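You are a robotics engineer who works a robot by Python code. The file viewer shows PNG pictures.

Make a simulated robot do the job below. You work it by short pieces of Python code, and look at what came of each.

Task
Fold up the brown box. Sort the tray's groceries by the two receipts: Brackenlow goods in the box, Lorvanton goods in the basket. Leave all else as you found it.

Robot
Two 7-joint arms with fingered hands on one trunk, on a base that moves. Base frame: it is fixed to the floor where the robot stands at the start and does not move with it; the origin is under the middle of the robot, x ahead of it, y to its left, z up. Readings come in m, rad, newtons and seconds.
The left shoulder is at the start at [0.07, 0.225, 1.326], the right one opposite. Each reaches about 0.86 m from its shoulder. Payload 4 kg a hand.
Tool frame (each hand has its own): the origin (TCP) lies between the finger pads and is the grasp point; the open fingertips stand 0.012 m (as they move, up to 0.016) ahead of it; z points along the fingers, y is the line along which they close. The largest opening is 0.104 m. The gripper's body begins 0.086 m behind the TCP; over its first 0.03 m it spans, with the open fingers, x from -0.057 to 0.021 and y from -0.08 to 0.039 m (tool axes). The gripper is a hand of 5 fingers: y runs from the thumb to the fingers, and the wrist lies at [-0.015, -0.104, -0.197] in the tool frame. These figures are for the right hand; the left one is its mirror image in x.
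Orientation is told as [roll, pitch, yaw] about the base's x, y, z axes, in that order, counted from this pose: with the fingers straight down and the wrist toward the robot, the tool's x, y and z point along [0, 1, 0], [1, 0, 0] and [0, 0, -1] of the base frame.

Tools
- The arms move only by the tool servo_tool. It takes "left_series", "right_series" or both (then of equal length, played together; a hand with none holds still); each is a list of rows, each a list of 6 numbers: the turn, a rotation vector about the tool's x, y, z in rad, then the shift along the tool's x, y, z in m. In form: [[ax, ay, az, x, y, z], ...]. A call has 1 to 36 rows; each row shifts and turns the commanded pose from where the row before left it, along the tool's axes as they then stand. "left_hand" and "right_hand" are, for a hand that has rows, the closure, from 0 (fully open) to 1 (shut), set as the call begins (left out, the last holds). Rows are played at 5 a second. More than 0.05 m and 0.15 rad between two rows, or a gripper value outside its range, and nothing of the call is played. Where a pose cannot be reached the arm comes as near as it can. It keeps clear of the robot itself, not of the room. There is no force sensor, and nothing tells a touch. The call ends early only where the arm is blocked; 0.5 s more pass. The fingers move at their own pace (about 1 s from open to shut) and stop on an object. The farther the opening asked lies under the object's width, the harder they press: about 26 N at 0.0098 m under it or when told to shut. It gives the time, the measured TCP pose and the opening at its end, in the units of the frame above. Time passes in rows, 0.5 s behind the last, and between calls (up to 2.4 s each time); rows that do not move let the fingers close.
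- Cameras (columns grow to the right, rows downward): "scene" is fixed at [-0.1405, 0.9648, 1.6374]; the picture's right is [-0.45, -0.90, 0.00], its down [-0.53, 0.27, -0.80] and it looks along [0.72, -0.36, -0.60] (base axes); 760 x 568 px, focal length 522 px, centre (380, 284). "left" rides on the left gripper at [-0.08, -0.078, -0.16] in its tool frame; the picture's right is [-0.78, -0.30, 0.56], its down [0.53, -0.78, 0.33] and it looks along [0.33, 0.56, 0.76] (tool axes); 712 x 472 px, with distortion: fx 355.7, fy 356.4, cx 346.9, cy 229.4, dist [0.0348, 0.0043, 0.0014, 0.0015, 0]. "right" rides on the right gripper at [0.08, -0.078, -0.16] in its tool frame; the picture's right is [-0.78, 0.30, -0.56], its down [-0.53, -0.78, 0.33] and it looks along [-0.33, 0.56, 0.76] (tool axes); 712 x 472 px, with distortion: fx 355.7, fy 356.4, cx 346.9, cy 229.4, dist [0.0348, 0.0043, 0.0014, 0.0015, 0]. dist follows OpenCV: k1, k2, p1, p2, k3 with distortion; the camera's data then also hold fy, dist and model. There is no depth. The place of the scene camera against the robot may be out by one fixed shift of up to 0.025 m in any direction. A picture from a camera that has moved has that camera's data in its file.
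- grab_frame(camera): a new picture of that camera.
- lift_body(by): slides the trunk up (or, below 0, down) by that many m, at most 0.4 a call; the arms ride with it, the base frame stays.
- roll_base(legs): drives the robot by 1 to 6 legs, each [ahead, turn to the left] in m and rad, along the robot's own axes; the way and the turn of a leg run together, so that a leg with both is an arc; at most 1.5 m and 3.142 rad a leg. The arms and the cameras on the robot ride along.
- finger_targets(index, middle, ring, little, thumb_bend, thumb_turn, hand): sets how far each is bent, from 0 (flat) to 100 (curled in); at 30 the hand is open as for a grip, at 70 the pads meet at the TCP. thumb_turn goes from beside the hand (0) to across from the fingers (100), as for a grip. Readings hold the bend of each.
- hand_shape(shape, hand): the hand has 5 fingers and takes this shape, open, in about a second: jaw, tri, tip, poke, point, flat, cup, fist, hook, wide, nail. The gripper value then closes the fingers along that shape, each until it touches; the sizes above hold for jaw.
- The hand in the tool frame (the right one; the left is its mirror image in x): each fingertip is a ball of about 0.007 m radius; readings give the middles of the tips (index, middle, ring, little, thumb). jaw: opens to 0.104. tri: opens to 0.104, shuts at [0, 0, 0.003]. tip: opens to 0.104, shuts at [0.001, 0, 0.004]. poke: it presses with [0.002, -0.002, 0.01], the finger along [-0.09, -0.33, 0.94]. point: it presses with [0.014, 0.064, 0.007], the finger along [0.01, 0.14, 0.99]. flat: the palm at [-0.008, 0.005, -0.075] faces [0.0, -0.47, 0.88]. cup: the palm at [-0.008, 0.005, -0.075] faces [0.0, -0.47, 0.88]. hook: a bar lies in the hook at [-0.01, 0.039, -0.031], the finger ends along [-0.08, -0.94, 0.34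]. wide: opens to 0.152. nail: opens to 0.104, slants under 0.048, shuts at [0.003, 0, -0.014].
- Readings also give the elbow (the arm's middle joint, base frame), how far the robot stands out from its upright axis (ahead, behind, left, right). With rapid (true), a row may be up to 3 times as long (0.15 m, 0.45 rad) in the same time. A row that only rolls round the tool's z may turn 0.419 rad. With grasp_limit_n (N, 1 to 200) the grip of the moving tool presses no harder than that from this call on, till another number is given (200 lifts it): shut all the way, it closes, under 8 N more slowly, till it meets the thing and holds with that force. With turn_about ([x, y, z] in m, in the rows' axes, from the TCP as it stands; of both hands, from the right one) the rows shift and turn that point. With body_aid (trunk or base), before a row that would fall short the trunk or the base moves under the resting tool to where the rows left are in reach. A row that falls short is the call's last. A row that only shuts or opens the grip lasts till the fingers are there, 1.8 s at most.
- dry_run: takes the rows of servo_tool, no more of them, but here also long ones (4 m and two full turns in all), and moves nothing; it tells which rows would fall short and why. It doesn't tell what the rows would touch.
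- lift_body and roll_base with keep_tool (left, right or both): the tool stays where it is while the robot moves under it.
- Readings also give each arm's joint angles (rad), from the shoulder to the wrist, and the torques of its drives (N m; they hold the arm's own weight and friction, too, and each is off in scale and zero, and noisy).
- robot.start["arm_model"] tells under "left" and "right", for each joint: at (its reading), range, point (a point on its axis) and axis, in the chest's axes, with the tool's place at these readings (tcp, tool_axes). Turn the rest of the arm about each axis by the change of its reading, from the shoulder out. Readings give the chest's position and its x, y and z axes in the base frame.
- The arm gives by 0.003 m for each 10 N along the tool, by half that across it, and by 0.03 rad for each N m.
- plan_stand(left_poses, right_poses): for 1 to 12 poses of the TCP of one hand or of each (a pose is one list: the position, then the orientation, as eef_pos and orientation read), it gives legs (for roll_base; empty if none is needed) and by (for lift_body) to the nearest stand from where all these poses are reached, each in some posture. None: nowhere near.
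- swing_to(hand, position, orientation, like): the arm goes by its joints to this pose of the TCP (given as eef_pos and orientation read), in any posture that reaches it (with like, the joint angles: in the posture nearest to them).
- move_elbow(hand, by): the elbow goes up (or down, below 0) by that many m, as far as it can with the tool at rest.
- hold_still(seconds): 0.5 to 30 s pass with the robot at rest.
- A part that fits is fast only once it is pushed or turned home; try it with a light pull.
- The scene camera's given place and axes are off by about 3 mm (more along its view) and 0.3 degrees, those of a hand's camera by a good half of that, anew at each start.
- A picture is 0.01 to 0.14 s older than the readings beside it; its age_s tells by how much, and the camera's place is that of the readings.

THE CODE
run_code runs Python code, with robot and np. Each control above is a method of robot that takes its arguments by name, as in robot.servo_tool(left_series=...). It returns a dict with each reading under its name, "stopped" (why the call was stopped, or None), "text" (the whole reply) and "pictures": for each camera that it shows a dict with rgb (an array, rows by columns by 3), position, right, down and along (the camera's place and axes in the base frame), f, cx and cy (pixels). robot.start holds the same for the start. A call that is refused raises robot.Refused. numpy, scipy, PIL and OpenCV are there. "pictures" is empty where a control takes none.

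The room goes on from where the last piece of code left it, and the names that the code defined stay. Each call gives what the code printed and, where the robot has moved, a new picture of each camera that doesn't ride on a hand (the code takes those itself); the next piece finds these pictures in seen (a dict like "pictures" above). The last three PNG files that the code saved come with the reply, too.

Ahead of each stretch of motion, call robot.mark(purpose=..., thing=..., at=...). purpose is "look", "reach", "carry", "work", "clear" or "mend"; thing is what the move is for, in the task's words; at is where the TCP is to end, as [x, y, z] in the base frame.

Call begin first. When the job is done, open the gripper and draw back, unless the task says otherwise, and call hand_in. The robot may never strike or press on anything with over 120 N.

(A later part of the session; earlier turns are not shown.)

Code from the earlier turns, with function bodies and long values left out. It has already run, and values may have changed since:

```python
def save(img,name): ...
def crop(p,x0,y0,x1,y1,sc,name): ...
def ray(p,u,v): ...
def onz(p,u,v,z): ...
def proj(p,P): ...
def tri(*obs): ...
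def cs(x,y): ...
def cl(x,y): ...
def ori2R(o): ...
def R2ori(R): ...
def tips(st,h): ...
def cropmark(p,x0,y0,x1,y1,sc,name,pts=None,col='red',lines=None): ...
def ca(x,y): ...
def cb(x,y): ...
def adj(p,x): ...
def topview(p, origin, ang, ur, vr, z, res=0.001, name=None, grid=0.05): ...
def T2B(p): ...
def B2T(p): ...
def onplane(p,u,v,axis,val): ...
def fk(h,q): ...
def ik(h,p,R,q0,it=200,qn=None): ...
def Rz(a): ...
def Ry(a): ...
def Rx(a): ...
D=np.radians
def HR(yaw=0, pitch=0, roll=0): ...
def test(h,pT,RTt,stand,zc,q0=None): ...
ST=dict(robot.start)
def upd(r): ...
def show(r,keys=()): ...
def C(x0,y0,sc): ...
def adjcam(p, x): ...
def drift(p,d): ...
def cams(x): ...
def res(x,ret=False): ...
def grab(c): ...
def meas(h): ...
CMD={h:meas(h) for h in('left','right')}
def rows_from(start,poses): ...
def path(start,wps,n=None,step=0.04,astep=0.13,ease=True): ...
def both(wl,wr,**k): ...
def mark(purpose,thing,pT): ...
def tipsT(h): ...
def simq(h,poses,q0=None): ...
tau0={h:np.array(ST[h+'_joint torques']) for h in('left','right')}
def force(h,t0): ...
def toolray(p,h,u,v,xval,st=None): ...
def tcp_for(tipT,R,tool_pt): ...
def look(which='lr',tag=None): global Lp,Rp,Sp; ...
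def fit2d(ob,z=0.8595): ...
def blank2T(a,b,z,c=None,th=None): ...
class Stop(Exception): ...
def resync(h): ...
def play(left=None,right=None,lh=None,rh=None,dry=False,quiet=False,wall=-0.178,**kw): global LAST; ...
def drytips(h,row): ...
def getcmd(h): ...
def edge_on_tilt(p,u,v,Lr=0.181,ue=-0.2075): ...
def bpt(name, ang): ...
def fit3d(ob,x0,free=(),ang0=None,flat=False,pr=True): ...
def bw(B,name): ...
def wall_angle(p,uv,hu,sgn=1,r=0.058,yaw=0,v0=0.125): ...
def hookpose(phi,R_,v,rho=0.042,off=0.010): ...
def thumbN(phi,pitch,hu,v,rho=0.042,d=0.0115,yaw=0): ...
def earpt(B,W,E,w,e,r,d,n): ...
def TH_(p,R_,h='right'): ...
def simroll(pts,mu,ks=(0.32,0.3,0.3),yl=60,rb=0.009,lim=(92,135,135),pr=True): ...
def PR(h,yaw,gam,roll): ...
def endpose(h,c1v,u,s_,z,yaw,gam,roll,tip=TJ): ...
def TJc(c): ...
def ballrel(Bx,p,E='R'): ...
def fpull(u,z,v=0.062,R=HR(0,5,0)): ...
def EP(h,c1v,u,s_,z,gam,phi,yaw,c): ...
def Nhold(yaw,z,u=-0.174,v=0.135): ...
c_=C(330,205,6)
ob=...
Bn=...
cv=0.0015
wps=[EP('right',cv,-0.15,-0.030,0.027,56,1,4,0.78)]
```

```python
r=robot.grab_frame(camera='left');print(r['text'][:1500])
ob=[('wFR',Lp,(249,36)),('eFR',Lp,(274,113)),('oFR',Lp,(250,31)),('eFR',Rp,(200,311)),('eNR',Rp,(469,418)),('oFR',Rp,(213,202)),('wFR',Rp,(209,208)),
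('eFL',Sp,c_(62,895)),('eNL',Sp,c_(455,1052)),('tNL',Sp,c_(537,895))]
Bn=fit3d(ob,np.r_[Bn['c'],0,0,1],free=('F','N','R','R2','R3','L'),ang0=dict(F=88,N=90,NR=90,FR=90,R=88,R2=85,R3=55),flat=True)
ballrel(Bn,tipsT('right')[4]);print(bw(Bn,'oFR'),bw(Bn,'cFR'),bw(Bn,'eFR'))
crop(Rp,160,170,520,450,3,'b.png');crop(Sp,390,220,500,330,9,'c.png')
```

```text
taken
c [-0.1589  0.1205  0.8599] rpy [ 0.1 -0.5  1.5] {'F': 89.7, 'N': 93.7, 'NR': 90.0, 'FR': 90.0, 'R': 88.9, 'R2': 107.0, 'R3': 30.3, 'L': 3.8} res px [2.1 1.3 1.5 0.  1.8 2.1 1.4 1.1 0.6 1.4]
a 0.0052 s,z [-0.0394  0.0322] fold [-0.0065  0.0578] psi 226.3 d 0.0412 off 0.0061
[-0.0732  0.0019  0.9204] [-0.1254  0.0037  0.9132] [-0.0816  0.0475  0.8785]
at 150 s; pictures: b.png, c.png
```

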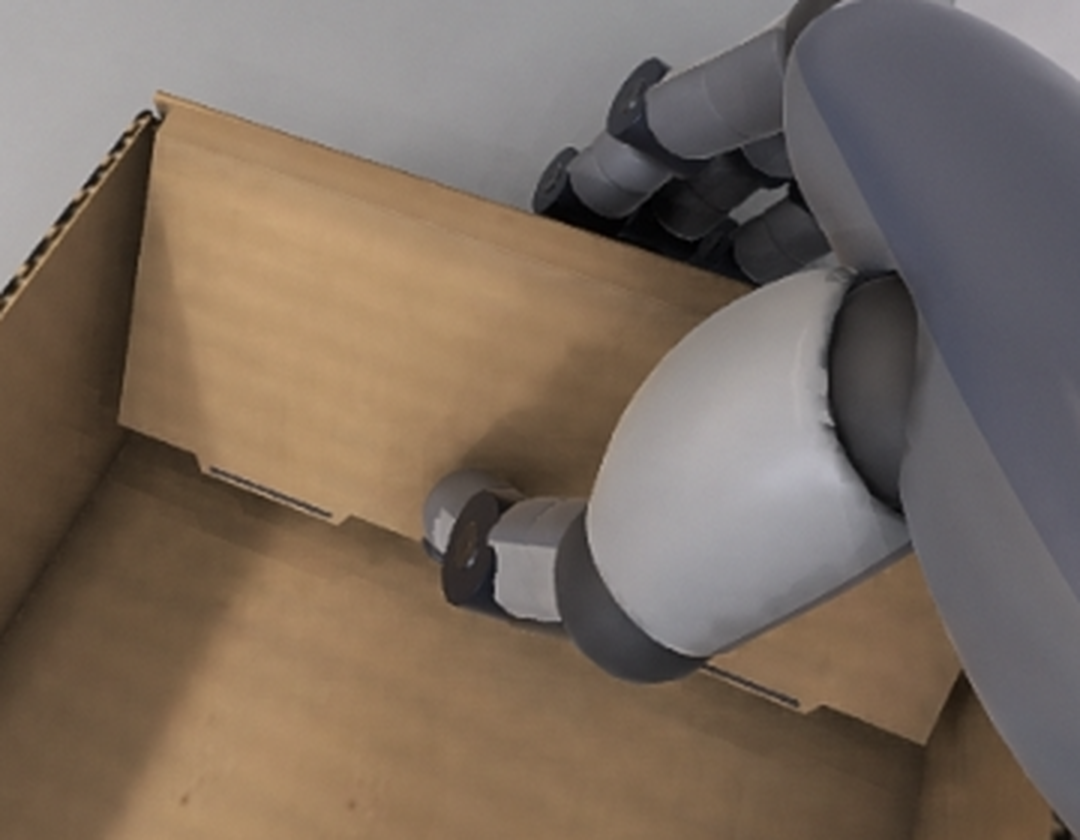

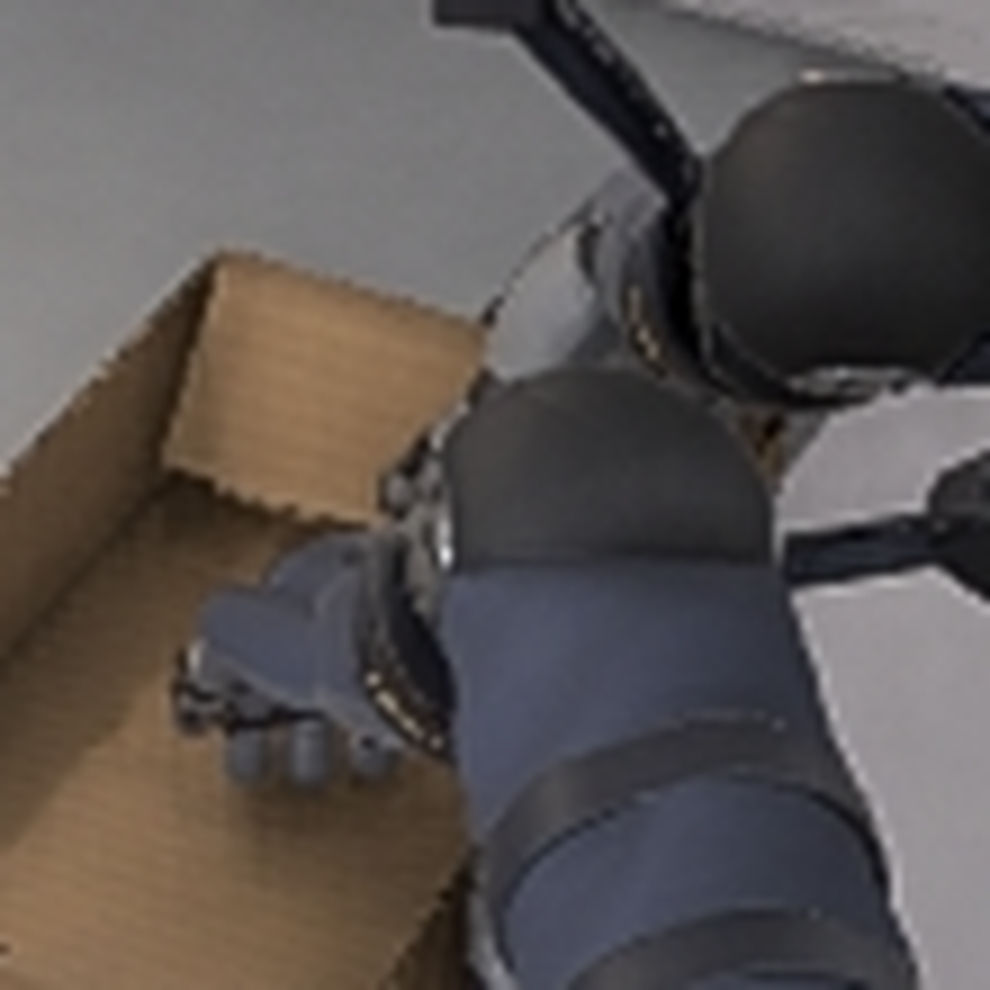

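```python
R_=EP('right',cv,-0.15,0,0.03,56,0,4,1)[1]
w=(np.array([-0.152,0.007,0.8595+0.029]),R_)
mark('work','brown box',w[0])
play(right=path(CMD['right'],[w],n=3)+[w]*2,rh=1.0)
look();print(tipsT('right'),ST['right_bend']);crop(Lp,200,0,450,150,4,'a.png')
```

```text
t 151.7 stopped None
left T [-0.2179  0.1706  0.871 ] rpyT [  0.6  -2.9 -47.4] open 0.0915 jaw elbow [-0.468  0.51   1.04 ]
   q [0.419, 0.326, -0.951, 1.723, 0.422, -1.016, 0.157] tau [3.62, 1.82, -2.21, 0.61, 0.76, -2.06, 0.03]
right T [-0.1512  0.0062  0.892 ] rpyT [ 34.1   0.3 -86. ] open 0.016 jaw elbow [-0.521 -0.095  1.016]
   q [0.243, 0.237, -0.695, 1.702, -0.511, -1.679, 2.299] tau [7.18, -0.06, 1.0, 4.93, 0.11, -0.2, -0.28]
base [-0.6806  0.1939] 0.05 chest z 1.326
  err left [ 3.8 -0.9 10. ] [-1.7 -2.4  0.6]
  err right [ 0.8 -0.8  3.5] [ 0.3 -0.1 -0. ]
[[-0.144  -0.0071  0.8917]
 [-0.1578 -0.0066  0.8829]
 [-0.1729 -0.0089  0.8776]
 [-0.1912 -0.013   0.8781]
 [-0.1499  0.0221  0.8909]] [65.0, 66.0, 66.0, 65.0, 62.0, 100.0]
at 152 s; pictures: scene, l.png, r.png, a.png
```

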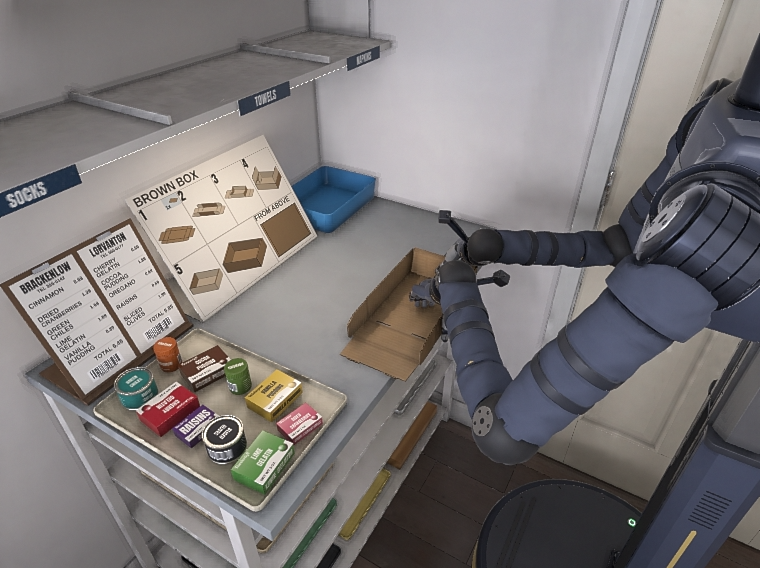

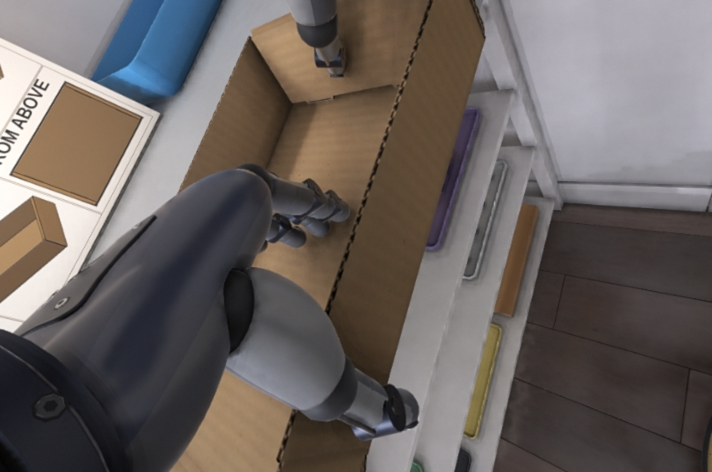

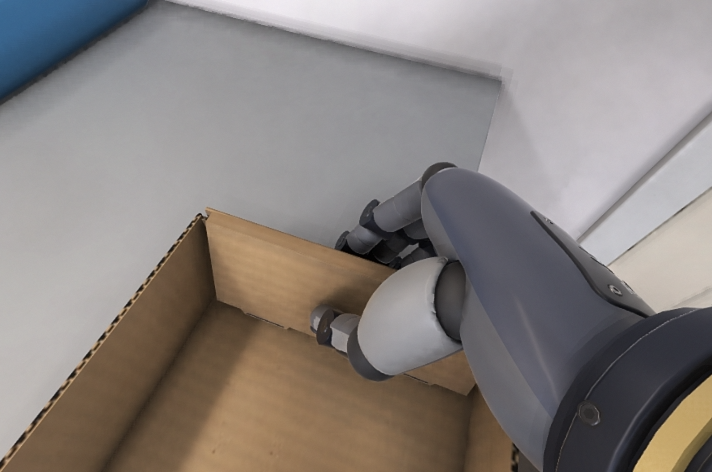

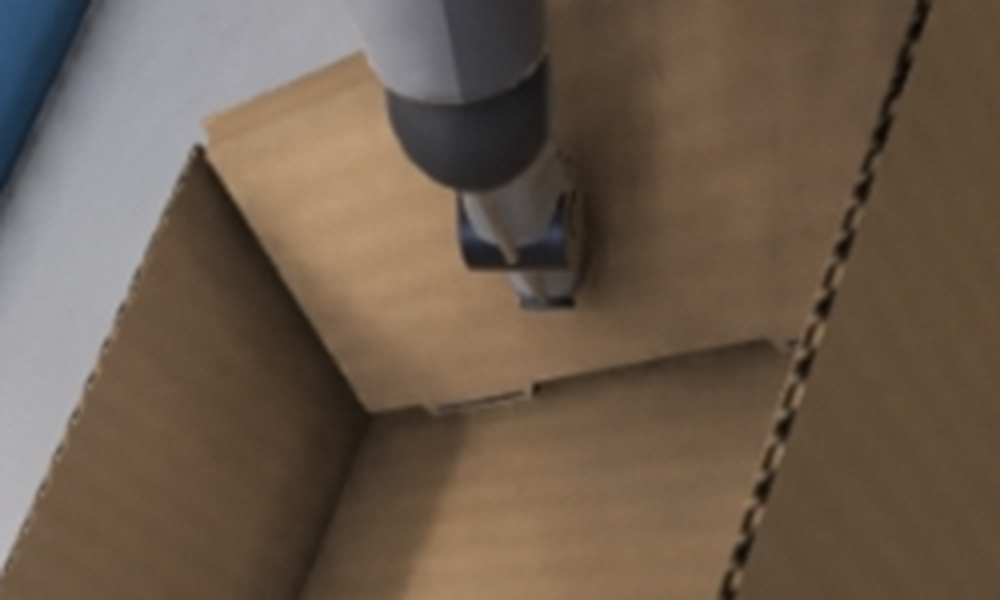

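```python
look()
ob=[('wFR',Lp,(249,37)),('eFR',Lp,(292.5,103)),('oFR',Lp,(251,30.5)),('eFR',Rp,(217,299)),('eNR',Rp,(467,396)),('oFR',Rp,(207,208)),('wFR',Rp,(201,214)),
('eFL',Sp,c_(62,895)),('eNL',Sp,c_(455,1052)),('tNL',Sp,c_(537,895))]
Bn=fit3d(ob,np.r_[Bn['c'],0,0,1],free=('F','N','R','R2','R3','L'),ang0=dict(F=88,N=90,NR=90,FR=90,R=88,R2=95,R3=70),flat=True)
ballrel(Bn,tipsT('right')[4]);print(bw(Bn,'oFR'),bw(Bn,'eFR'),bw(Bn,'sFR'))
crop(Rp,170,180,510,430,3.5,'b.png');crop(Lp,230,10,420,130,6,'a.png')
```

```text
c [-0.1589  0.1188  0.8598] rpy [ 0.1 -0.1  1.4] {'F': 87.9, 'N': 93.4, 'NR': 90.0, 'FR': 90.0, 'R': 88.6, 'R2': 107.2, 'R3': 52.4, 'L': 3.3} res px [0.6 0.8 0.7 1.  0.7 0.5 0.5 0.8 0.4 0.8]
a 0.0066 s,z [-0.0226  0.0312] fold [-0.0062  0.0578] psi 248.2 d 0.0308 off 0.0053
[-0.073  -0.0001  0.9199] [-0.0811  0.0279  0.8666] [-0.1124  0.007   0.8598]
at 154 s; pictures: r.png, b.png, a.png
```

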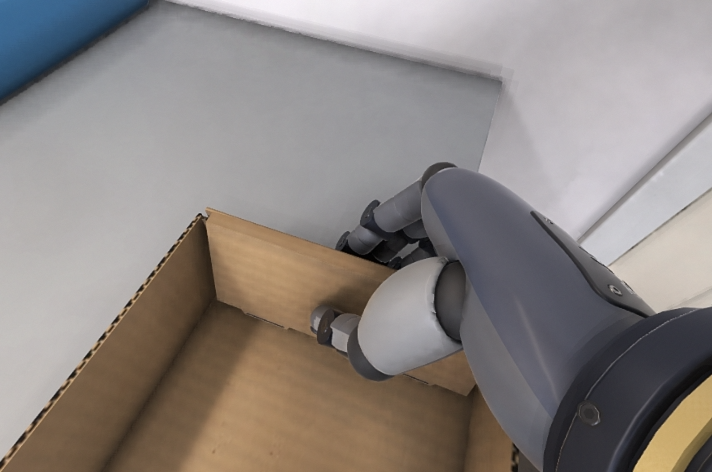

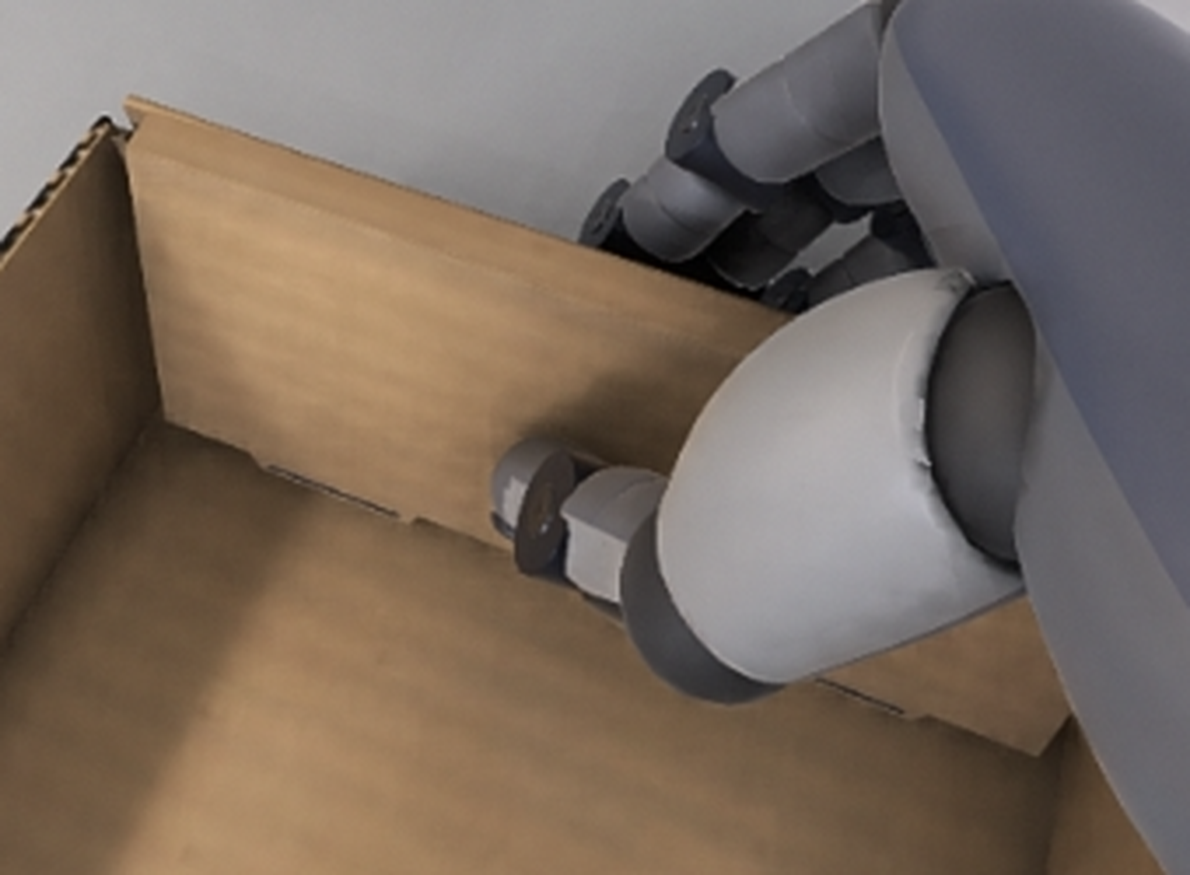

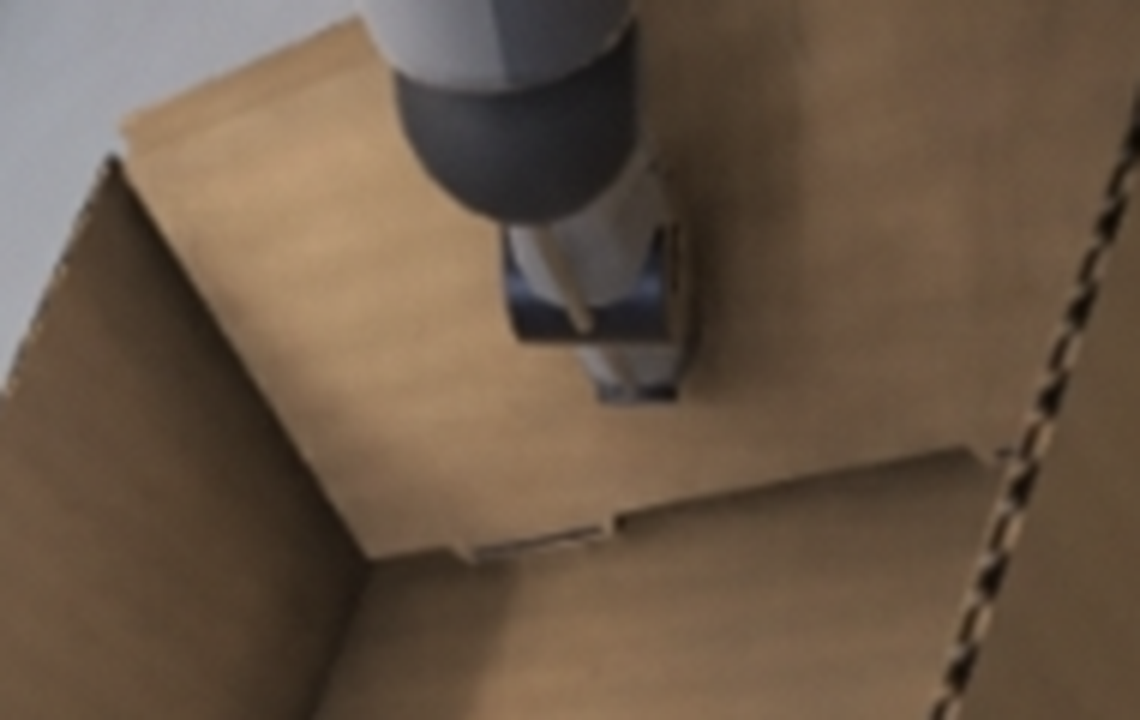

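```python
P0=CMD['right']
def lean(h,P,c1v,al,ex=0,dz=0):
    sg=1 if h=='right' else -1
    Rm=Rx(D(sg*al));o=np.array([0,c1v,0.8595]);return o+Rm@(P[0]-o)+[0,0,dz],Rx(D(sg*(al+ex)))@P[1]
w=lean('right',P0,0.0,14,5,0.002);print(P0[0],w[0],w[1].round(2))
mark('work','brown box',w[0])
play(right=path(CMD['right'],[w],n=3)+[w]*2)
look();print(tipsT('right'),ST['right_bend']);crop(Lp,230,0,420,130,6,'a.png')
```

```text
[-0.152   0.007   0.8885] [-0.152  -0.0002  0.8913] [[ 0.83  0.07  0.56]
 [-0.13 -0.94  0.31]
 [ 0.55 -0.32 -0.77]]
t 155.1 stopped None
left T [-0.2175  0.1698  0.8709] rpyT [  0.5  -2.6 -47.6] open 0.0919 jaw elbow [-0.47   0.511  1.041]
   q [0.421, 0.325, -0.953, 1.721, 0.424, -1.018, 0.154] tau [4.82, 1.4, -1.32, -0.57, 0.53, -2.1, -0.06]
right T [-0.1514  0.0014  0.8915] rpyT [ 35.1  18.6 -85.7] open 0.0139 jaw elbow [-0.542 -0.119  1.015]
   q [0.166, 0.298, -0.511, 1.819, -0.215, -1.532, 2.302] tau [8.97, 1.87, 2.49, 7.57, -0.66, 0.17, 0.17]
base [-0.6806  0.1939] 0.05 chest z 1.3257
  err left [ 4.1 -1.7  9.9] [-1.6 -2.1  0.4]
  err right [0.6 1.6 0.2] [-0.4  0.3  0.2]
[[-0.1452 -0.0074  0.8905]
 [-0.1589 -0.0074  0.8802]
 [-0.174  -0.008   0.873 ]
 [-0.1926 -0.0079  0.874 ]
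 [-0.1527  0.0206  0.8948]] [70.0, 68.0, 67.0, 69.0, 62.0, 100.0]
at 155 s; pictures: scene, l.png, r.png, a.png
```

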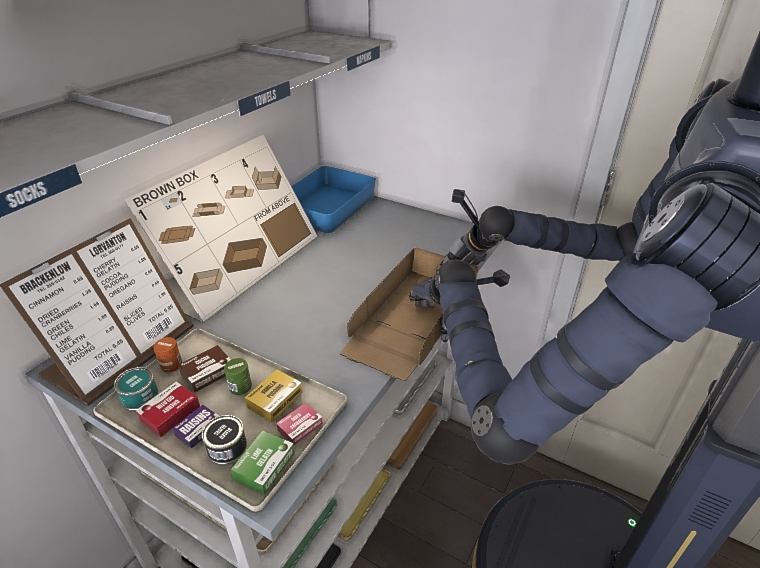

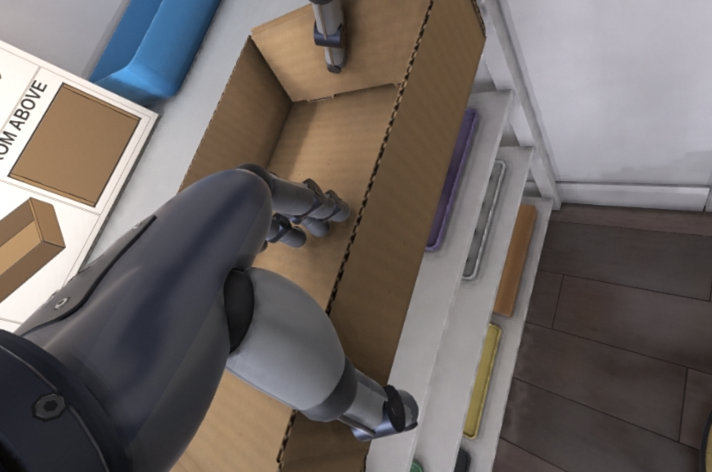

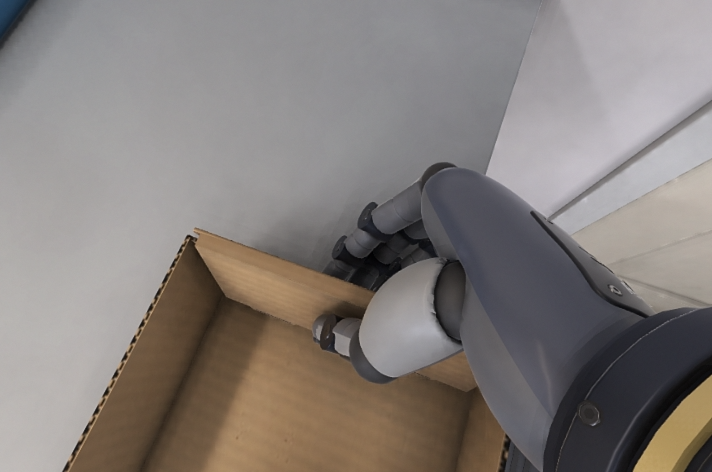

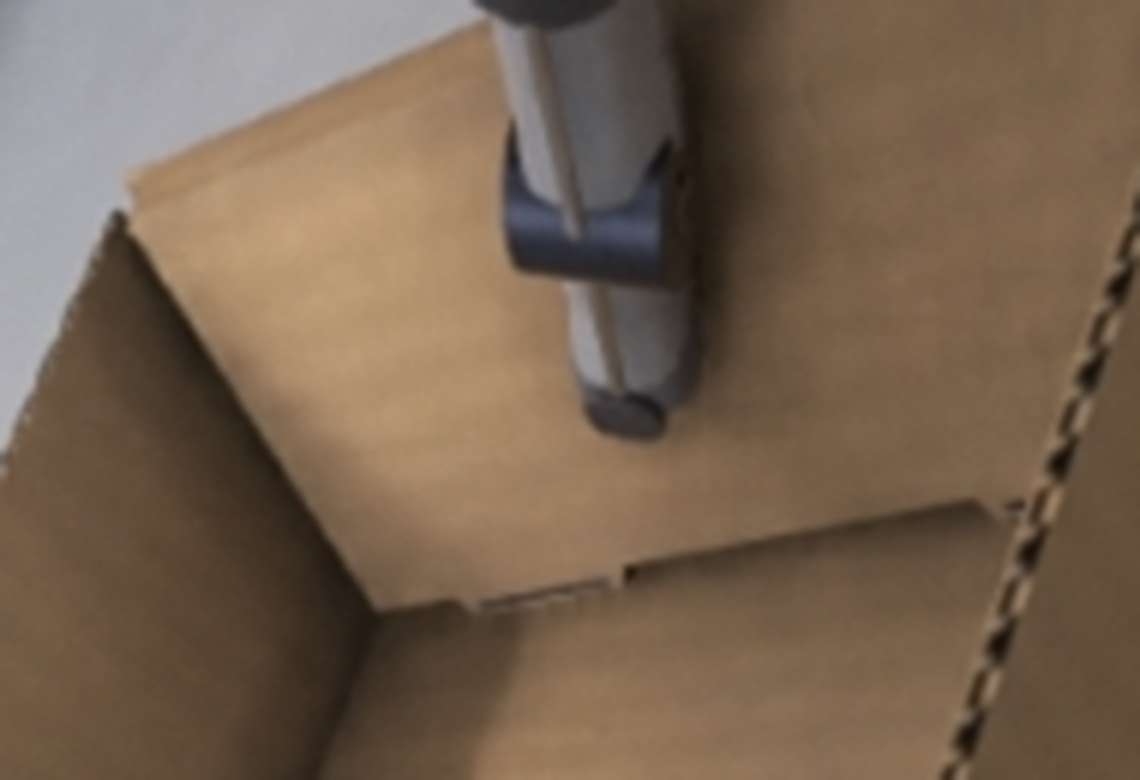

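```python
w=(CMD['right'][0]+[0,-0.009,0.003],CMD['right'][1])
mark('work','brown box',w[0])
play(right=path(CMD['right'],[w],n=3)+[w]*1)
look();print(tipsT('right'),ST['right_bend']);crop(Lp,230,0,420,130,6,'a.png')
```

```text
t 156.4 stopped None
left T [-0.2186  0.166   0.8707] rpyT [  0.2  -2.4 -48. ] open 0.0923 jaw elbow [-0.464  0.508  1.041]
   q [0.424, 0.321, -0.956, 1.716, 0.435, -1.014, 0.145] tau [5.75, 5.52, 0.42, -0.91, -0.08, -3.02, 0.06]
right T [-0.1536 -0.0052  0.8917] rpyT [ 35.   18.9 -85.6] open 0.013 jaw elbow [-0.545 -0.122  1.014]
   q [0.157, 0.312, -0.497, 1.829, -0.199, -1.525, 2.292] tau [10.68, 5.11, 5.61, 7.48, -2.03, 0.15, 0.31]
base [-0.6806  0.1939] 0.05 chest z 1.3257
  err left [ 3.1 -5.5  9.7] [-1.6 -1.8 -0. ]
  err right [-1.6  4.1 -2.6] [-0.1  0.3  0.3]
[[-0.1479 -0.0138  0.8904]
 [-0.1611 -0.0139  0.8804]
 [-0.1762 -0.0145  0.8732]
 [-0.1958 -0.0148  0.8734]
 [-0.1549  0.014   0.8951]] [70.0, 68.0, 67.0, 69.0, 62.0, 100.0]
at 156 s; pictures: scene, l.png, r.png, a.png
```

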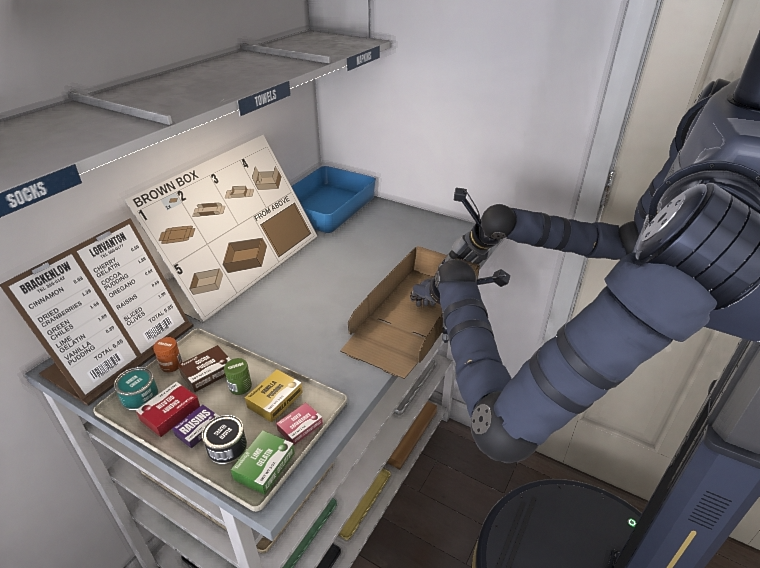

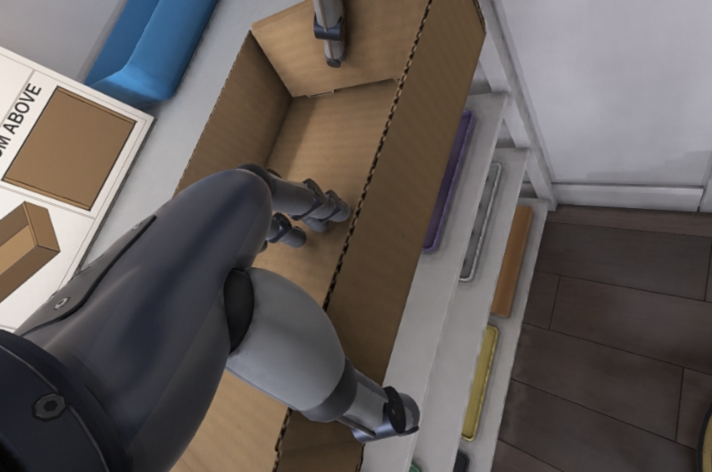

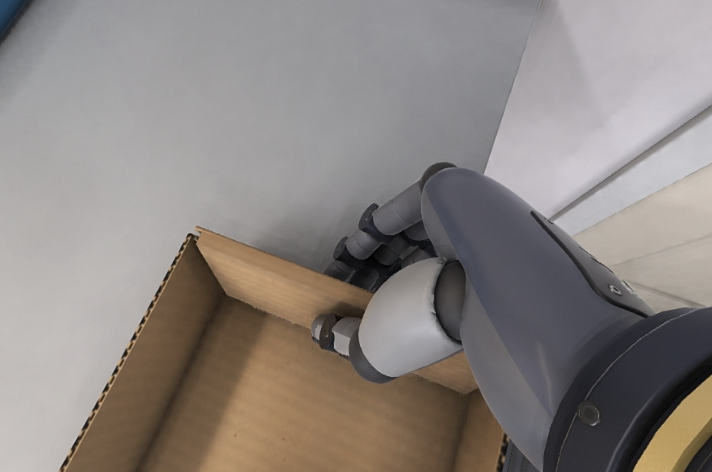

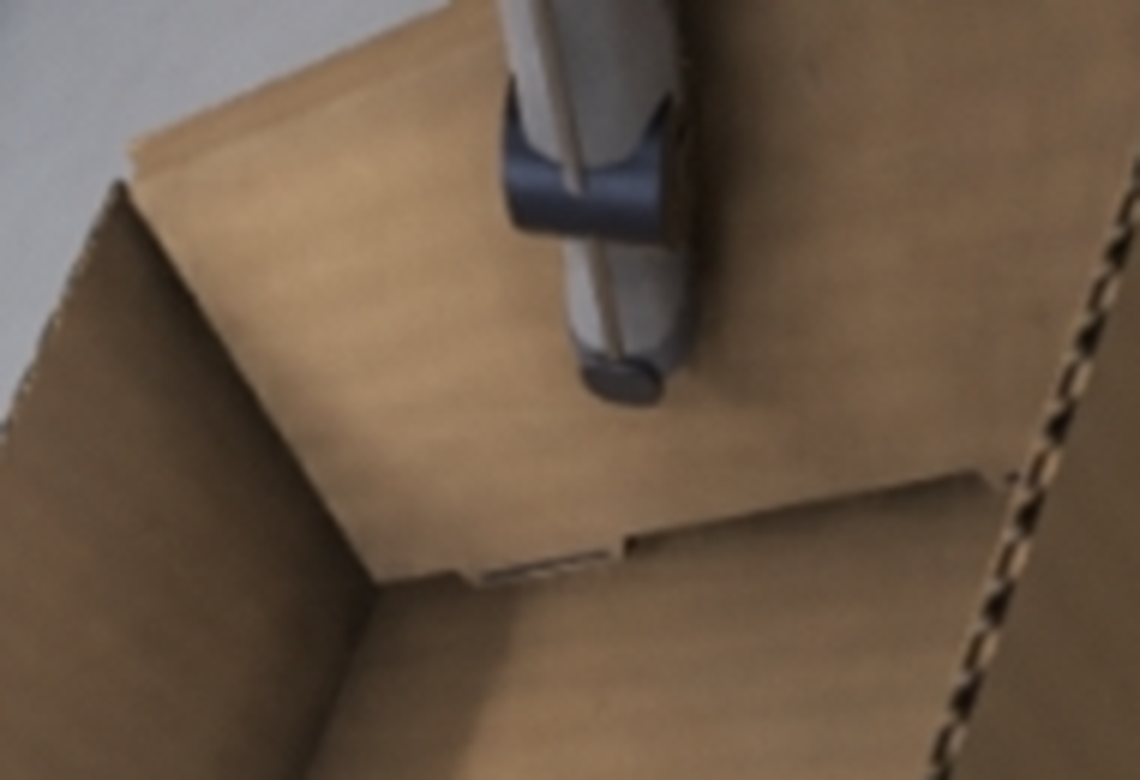

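```python
crop(Lp,238,5,358,115,9,'a.png');crop(Rp,180,215,330,345,8,'b.png');crop(Rp,400,330,520,420,9,'c.png')
```

```text
at 156 s; pictures: a.png, b.png, c.png
```

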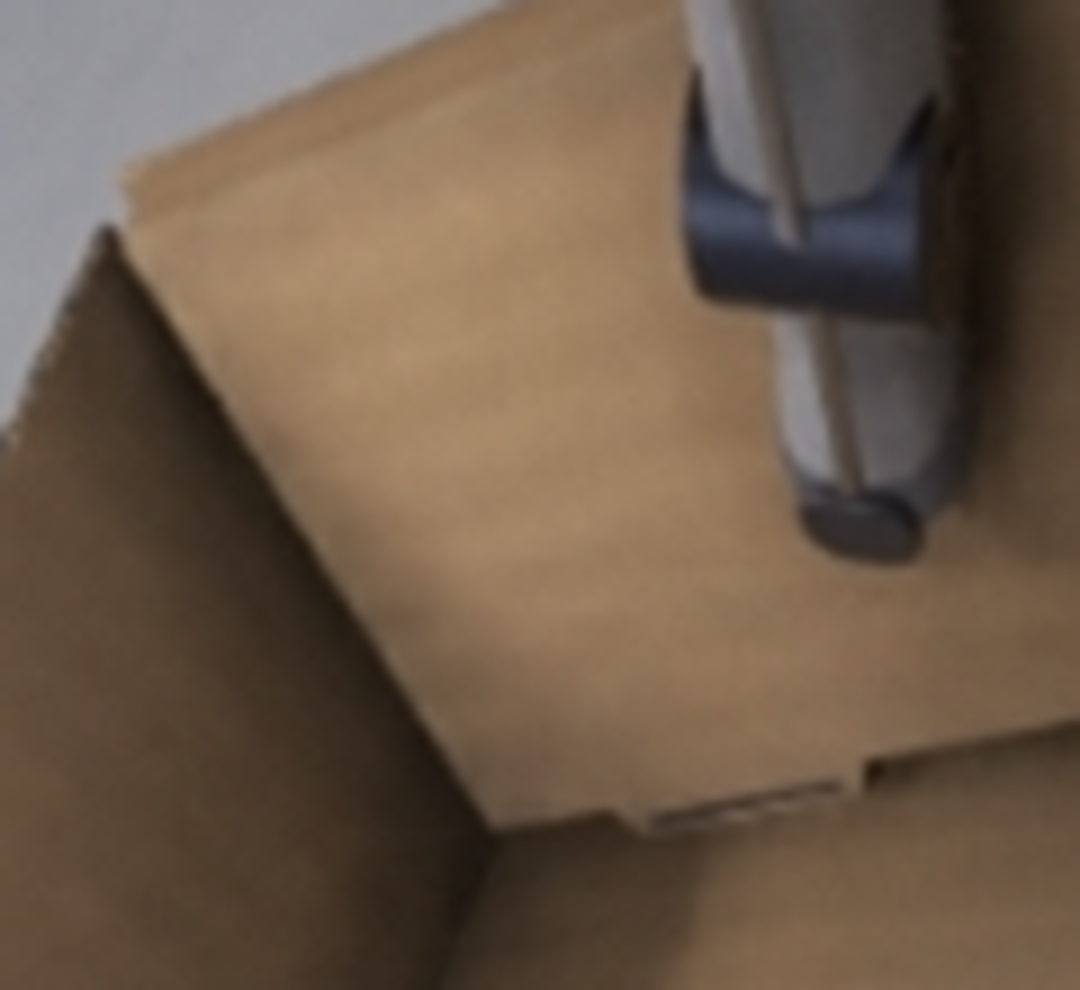

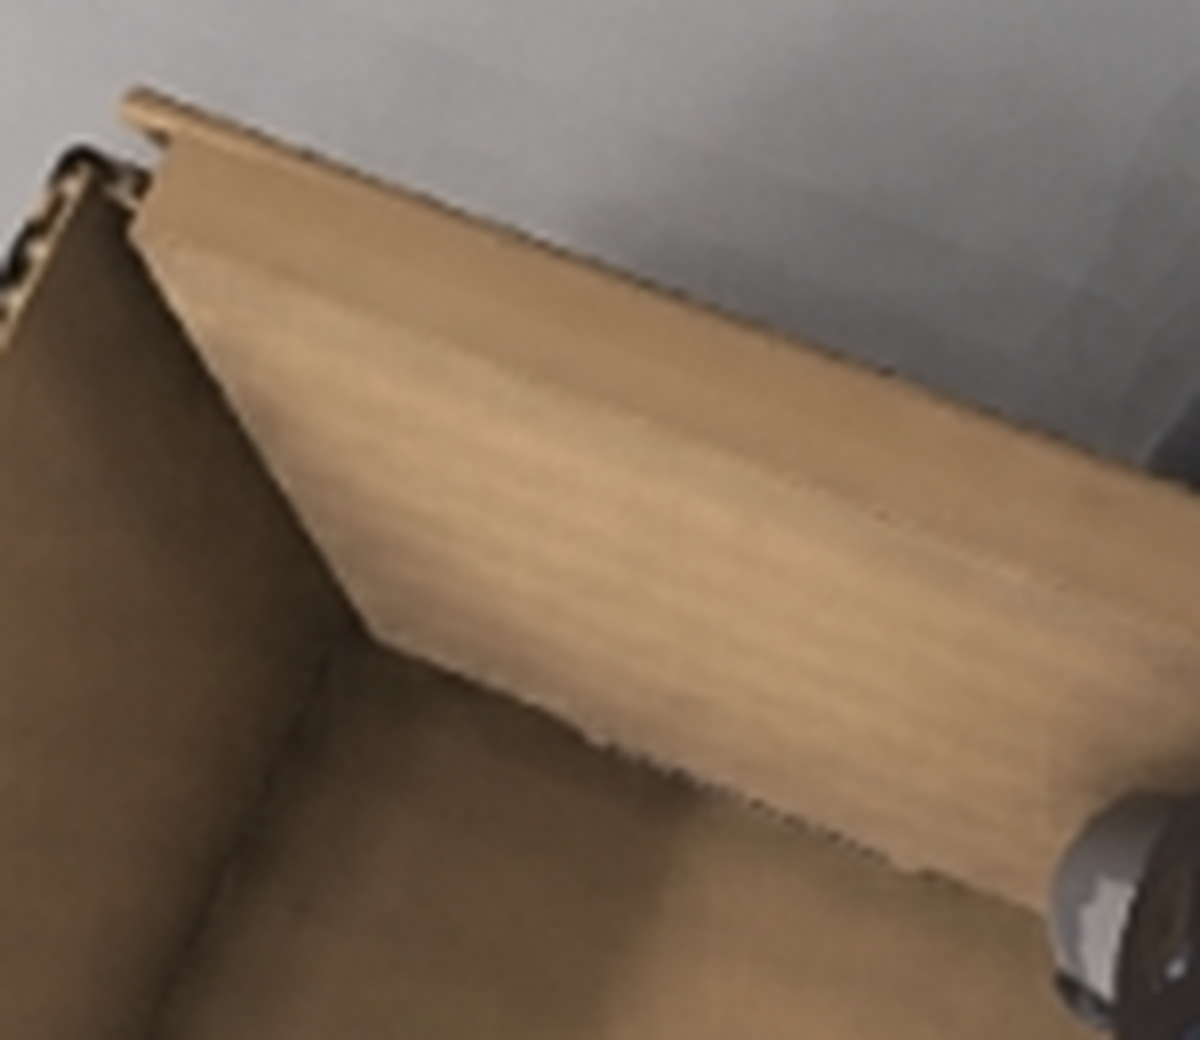

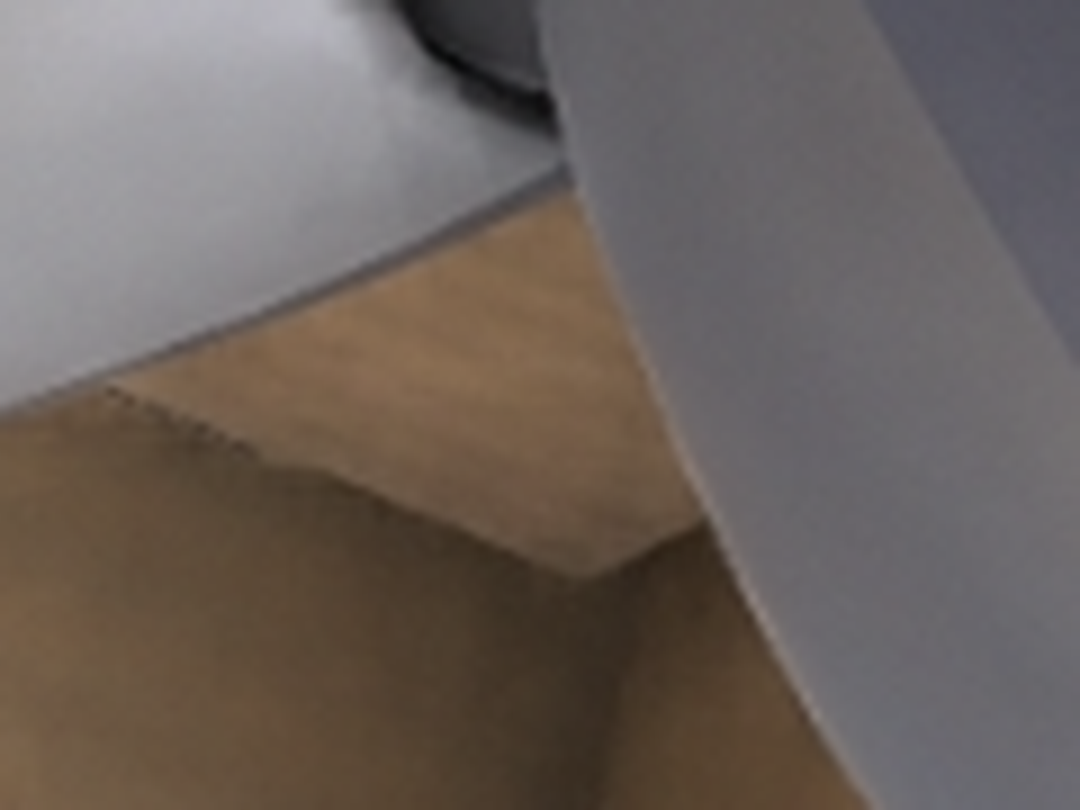

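```python
a_=C(238,5,9);b_=C(180,215,8)
for n,l,r_ in[('o',(118,180),(125,105)),('R3',(130,230),(130,235)),('e',(495,832),(375,637)),('tab far',(645,836),(598,743)),('tab near',(860,793),(905,872)),('w',(106,228),(75,155))]:
    X,e=tri((Lp,*a_(*l)),(Rp,*b_(*r_)));print(n,B2T(X).round(4),np.round(e,4))
print(B2T(Lp['position']),B2T(Rp['position']))
# junction F/bottom
for p,uv in[(Lp,a_(445,980)),(Lp,(272,155)),(Rp,b_(155,1010)),(Rp,(165,415))]: print(B2T(onz(p,*uv,0.8595)))
```

```text
o [-0.0759 -0.0073  0.919 ] [0.0004 0.0004]
R3 [-0.0808 -0.0003  0.9188] [0.0002 0.0002]
e [-0.0823  0.019   0.8642] [0.0004 0.0004]
tab far [-0.1018  0.0202  0.8615] [0.0005 0.0005]
tab near [-0.129   0.0201  0.8615] [0.0002 0.0002]
w [-0.0741 -0.0036  0.9178] [0. 0.]
[-0.333   0.1783  1.0251] [-0.1816  0.0103  1.0856]
[-0.0761  0.0319  0.8595]
[-0.0787  0.0739  0.8595]
[-0.0773  0.0507  0.8595]
[-0.0786  0.0942  0.8595]
at 156 s; pictures: none, as the robot has not moved
```

```python
R_=EP('right',cv,-0.15,0,0.03,82,6,2,1)[1]
w=(np.array([-0.152,0.000,0.8595+0.0125]),R_)
pr=path(CMD['right'],[w],n=5)
o=simq('right',pr);print([x[0].round(2) for x in o][-1],o[-1][1:])
lw=(CMD['left'][0]+[0,-0.004,0],CMD['left'][1])
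r=play(right=pr,dry=True)
```

```text
[ 0.44  0.19 -0.61  1.49 -0.15 -1.9   2.03] (np.float64(1.8135113139920754e-06), array([-0.4588, -0.0812,  1.0379]), array([-0.1971,  0.0821,  1.0751]))
every row is in reach
right fingertips at the last pose, as now bent (base frame): [[0.745, 0.343, 0.87], [0.733, 0.333, 0.868], [0.72, 0.323, 0.869], [0.706, 0.314, 0.879], [0.727, 0.361, 0.872]]
at 158 s; pictures: scene
```

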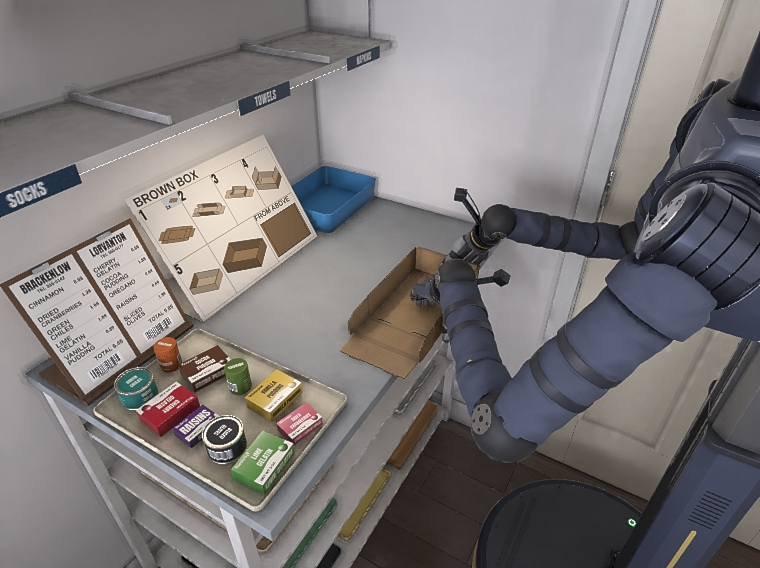

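```python
w=(np.array([-0.152,0.002,0.8595+0.013]),R_)
mark('work','brown box',w[0])
play(right=path(CMD['right'],[w],n=5),rh=1.0,grasp_limit_n=12)
look();print(tipsT('right'),ST['right_bend']);crop(Lp,230,0,420,130,6,'a.png')
```

```text
t 159.9 stopped None
left T [-0.2193  0.1669  0.8729] rpyT [  0.3  -2.7 -48. ] open 0.0965 jaw elbow [-0.464  0.508  1.041]
   q [0.424, 0.323, -0.955, 1.716, 0.433, -1.014, 0.147] tau [3.7, 5.42, -1.08, -0.62, 0.2, -3.61, 0.02]
right T [-0.1516 -0.0012  0.8802] rpyT [  8.8   5.7 -87.9] open 0.0164 jaw elbow [-0.457 -0.083  1.038]
   q [0.442, 0.194, -0.609, 1.51, -0.161, -1.911, 2.026] tau [6.8, -3.52, 0.11, 2.52, 1.68, 0.57, -0.21]
base [-0.6805  0.1939] -0.07 chest z 1.325
  err left [ 2.3 -4.6 11.9] [-1.8 -2.1 -0. ]
  err right [ 0.4 -3.2  7.7] [-0.2 -0.8  0. ]
[[-0.1448 -0.0122  0.8771]
 [-0.1605 -0.0134  0.8743]
 [-0.1782 -0.0138  0.8763]
 [-0.1944 -0.014   0.8841]
 [-0.147   0.013   0.8802]] [67.0, 67.0, 68.0, 69.0, 63.0, 99.0]
at 160 s; pictures: scene, l.png, r.png, a.png
```

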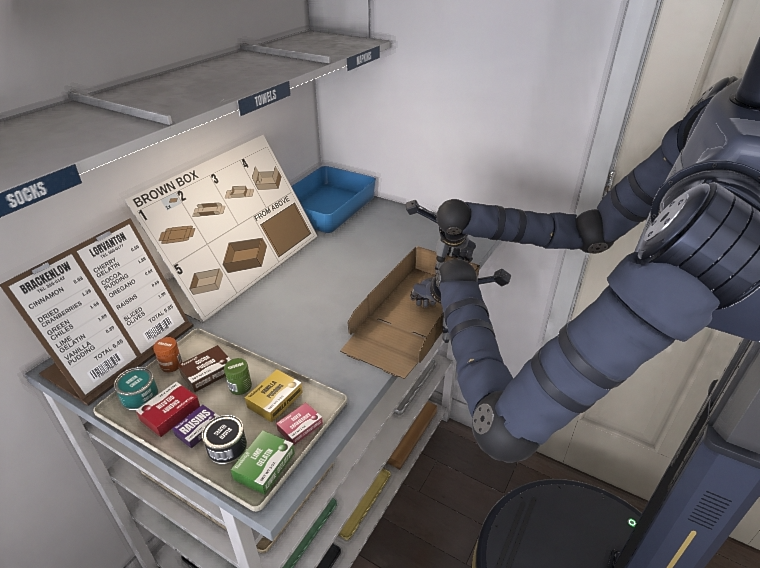

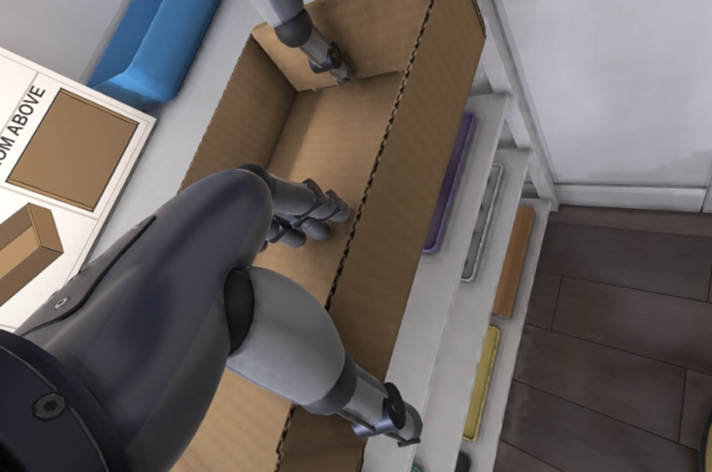

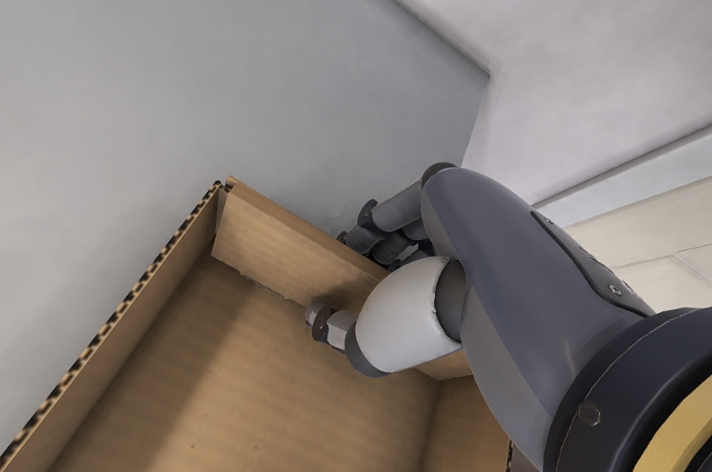

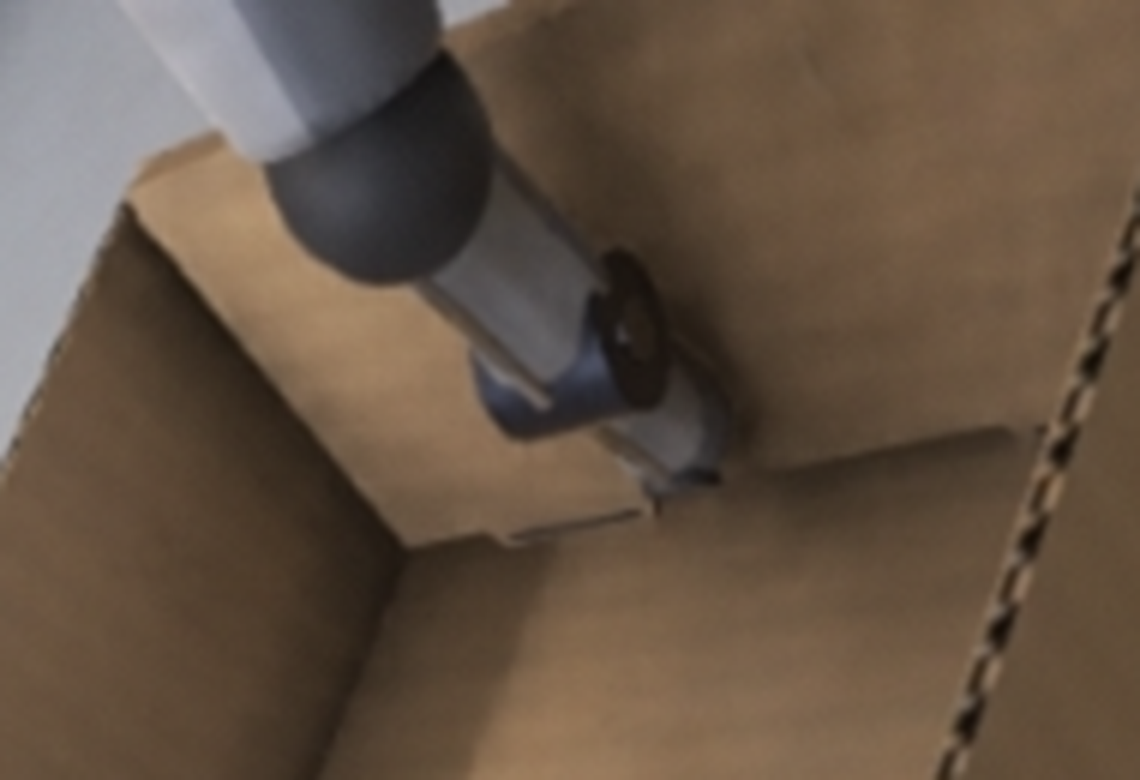

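```python
w=(np.array([-0.152,-0.003,0.8795]),R_)
mark('work','brown box',w[0])
play(right=[w]*4,rh=1.0,grasp_limit_n=200)
look();print(tipsT('right'),ST['right_bend']);crop(Lp,230,0,420,130,6,'a.png');print(LAST['text'][-600:])
```

```text
t 161.3 stopped None
left T [-0.2185  0.1674  0.8712] rpyT [  0.4  -2.6 -48. ] open 0.0936 jaw elbow [-0.468  0.507  1.041]
   q [0.424, 0.323, -0.955, 1.719, 0.433, -1.016, 0.148] tau [4.99, 3.82, -0.34, -0.69, 0.25, -3.02, 0.03]
right T [-0.1521 -0.004   0.8808] rpyT [  8.1   5.8 -88. ] open 0.0092 jaw elbow [-0.459 -0.084  1.038]
   q [0.442, 0.197, -0.604, 1.513, -0.154, -1.922, 2.018] tau [11.5, -1.79, 1.83, 6.17, -0.06, -0.15, -0.09]
base [-0.6806  0.1939] 0.05 chest z 1.3255
  err left [ 3.2 -4.  10.2] [-1.7 -2.1 -0. ]
  err right [-0.1 -1.   1.3] [-0.2 -0.1 -0. ]
[[-0.1436 -0.012   0.8781]
 [-0.1623 -0.0135  0.8752]
 [-0.1786 -0.0141  0.8771]
 [-0.1949 -0.0142  0.8868]
 [-0.1494  0.0058  0.881 ]] [69.0, 70.0, 70.0, 71.0, 65.0, 100.0]
0.0096, 0.0031], [-0.027, 0.0095, -0.001], [-0.0418, 0.008, -0.0128], [0.0029, -0.0097, 0.0012]]
right_joint angles: [0.442, 0.197, -0.604, 1.513, -0.154, -1.922, 2.018]
right_joint torques: [11.5, -1.79, 1.83, 6.17, -0.06, -0.15, -0.09]
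right_elbow: [0.525, 0.1111, 1.0378]
right joints allow a turn about the tool's z of: [0.524, -2.269]
trunk travel left (down, up): [-0.821, 0.119]
robot x, y, heading: [0.1876, 0.2239, 0.575]
stands out: [0.547, 0.27, 0.387, 0.352]
chest position: [0.1867, 0.2246, 1.3255]
chest axes: [[0.8419, 0.5396, 0.0013], [-0.5396, 0.8419, 0.0003], [-0.001, -0.001, 1.0]]
at 161 s; pictures: scene, l.png, r.png, a.png
```

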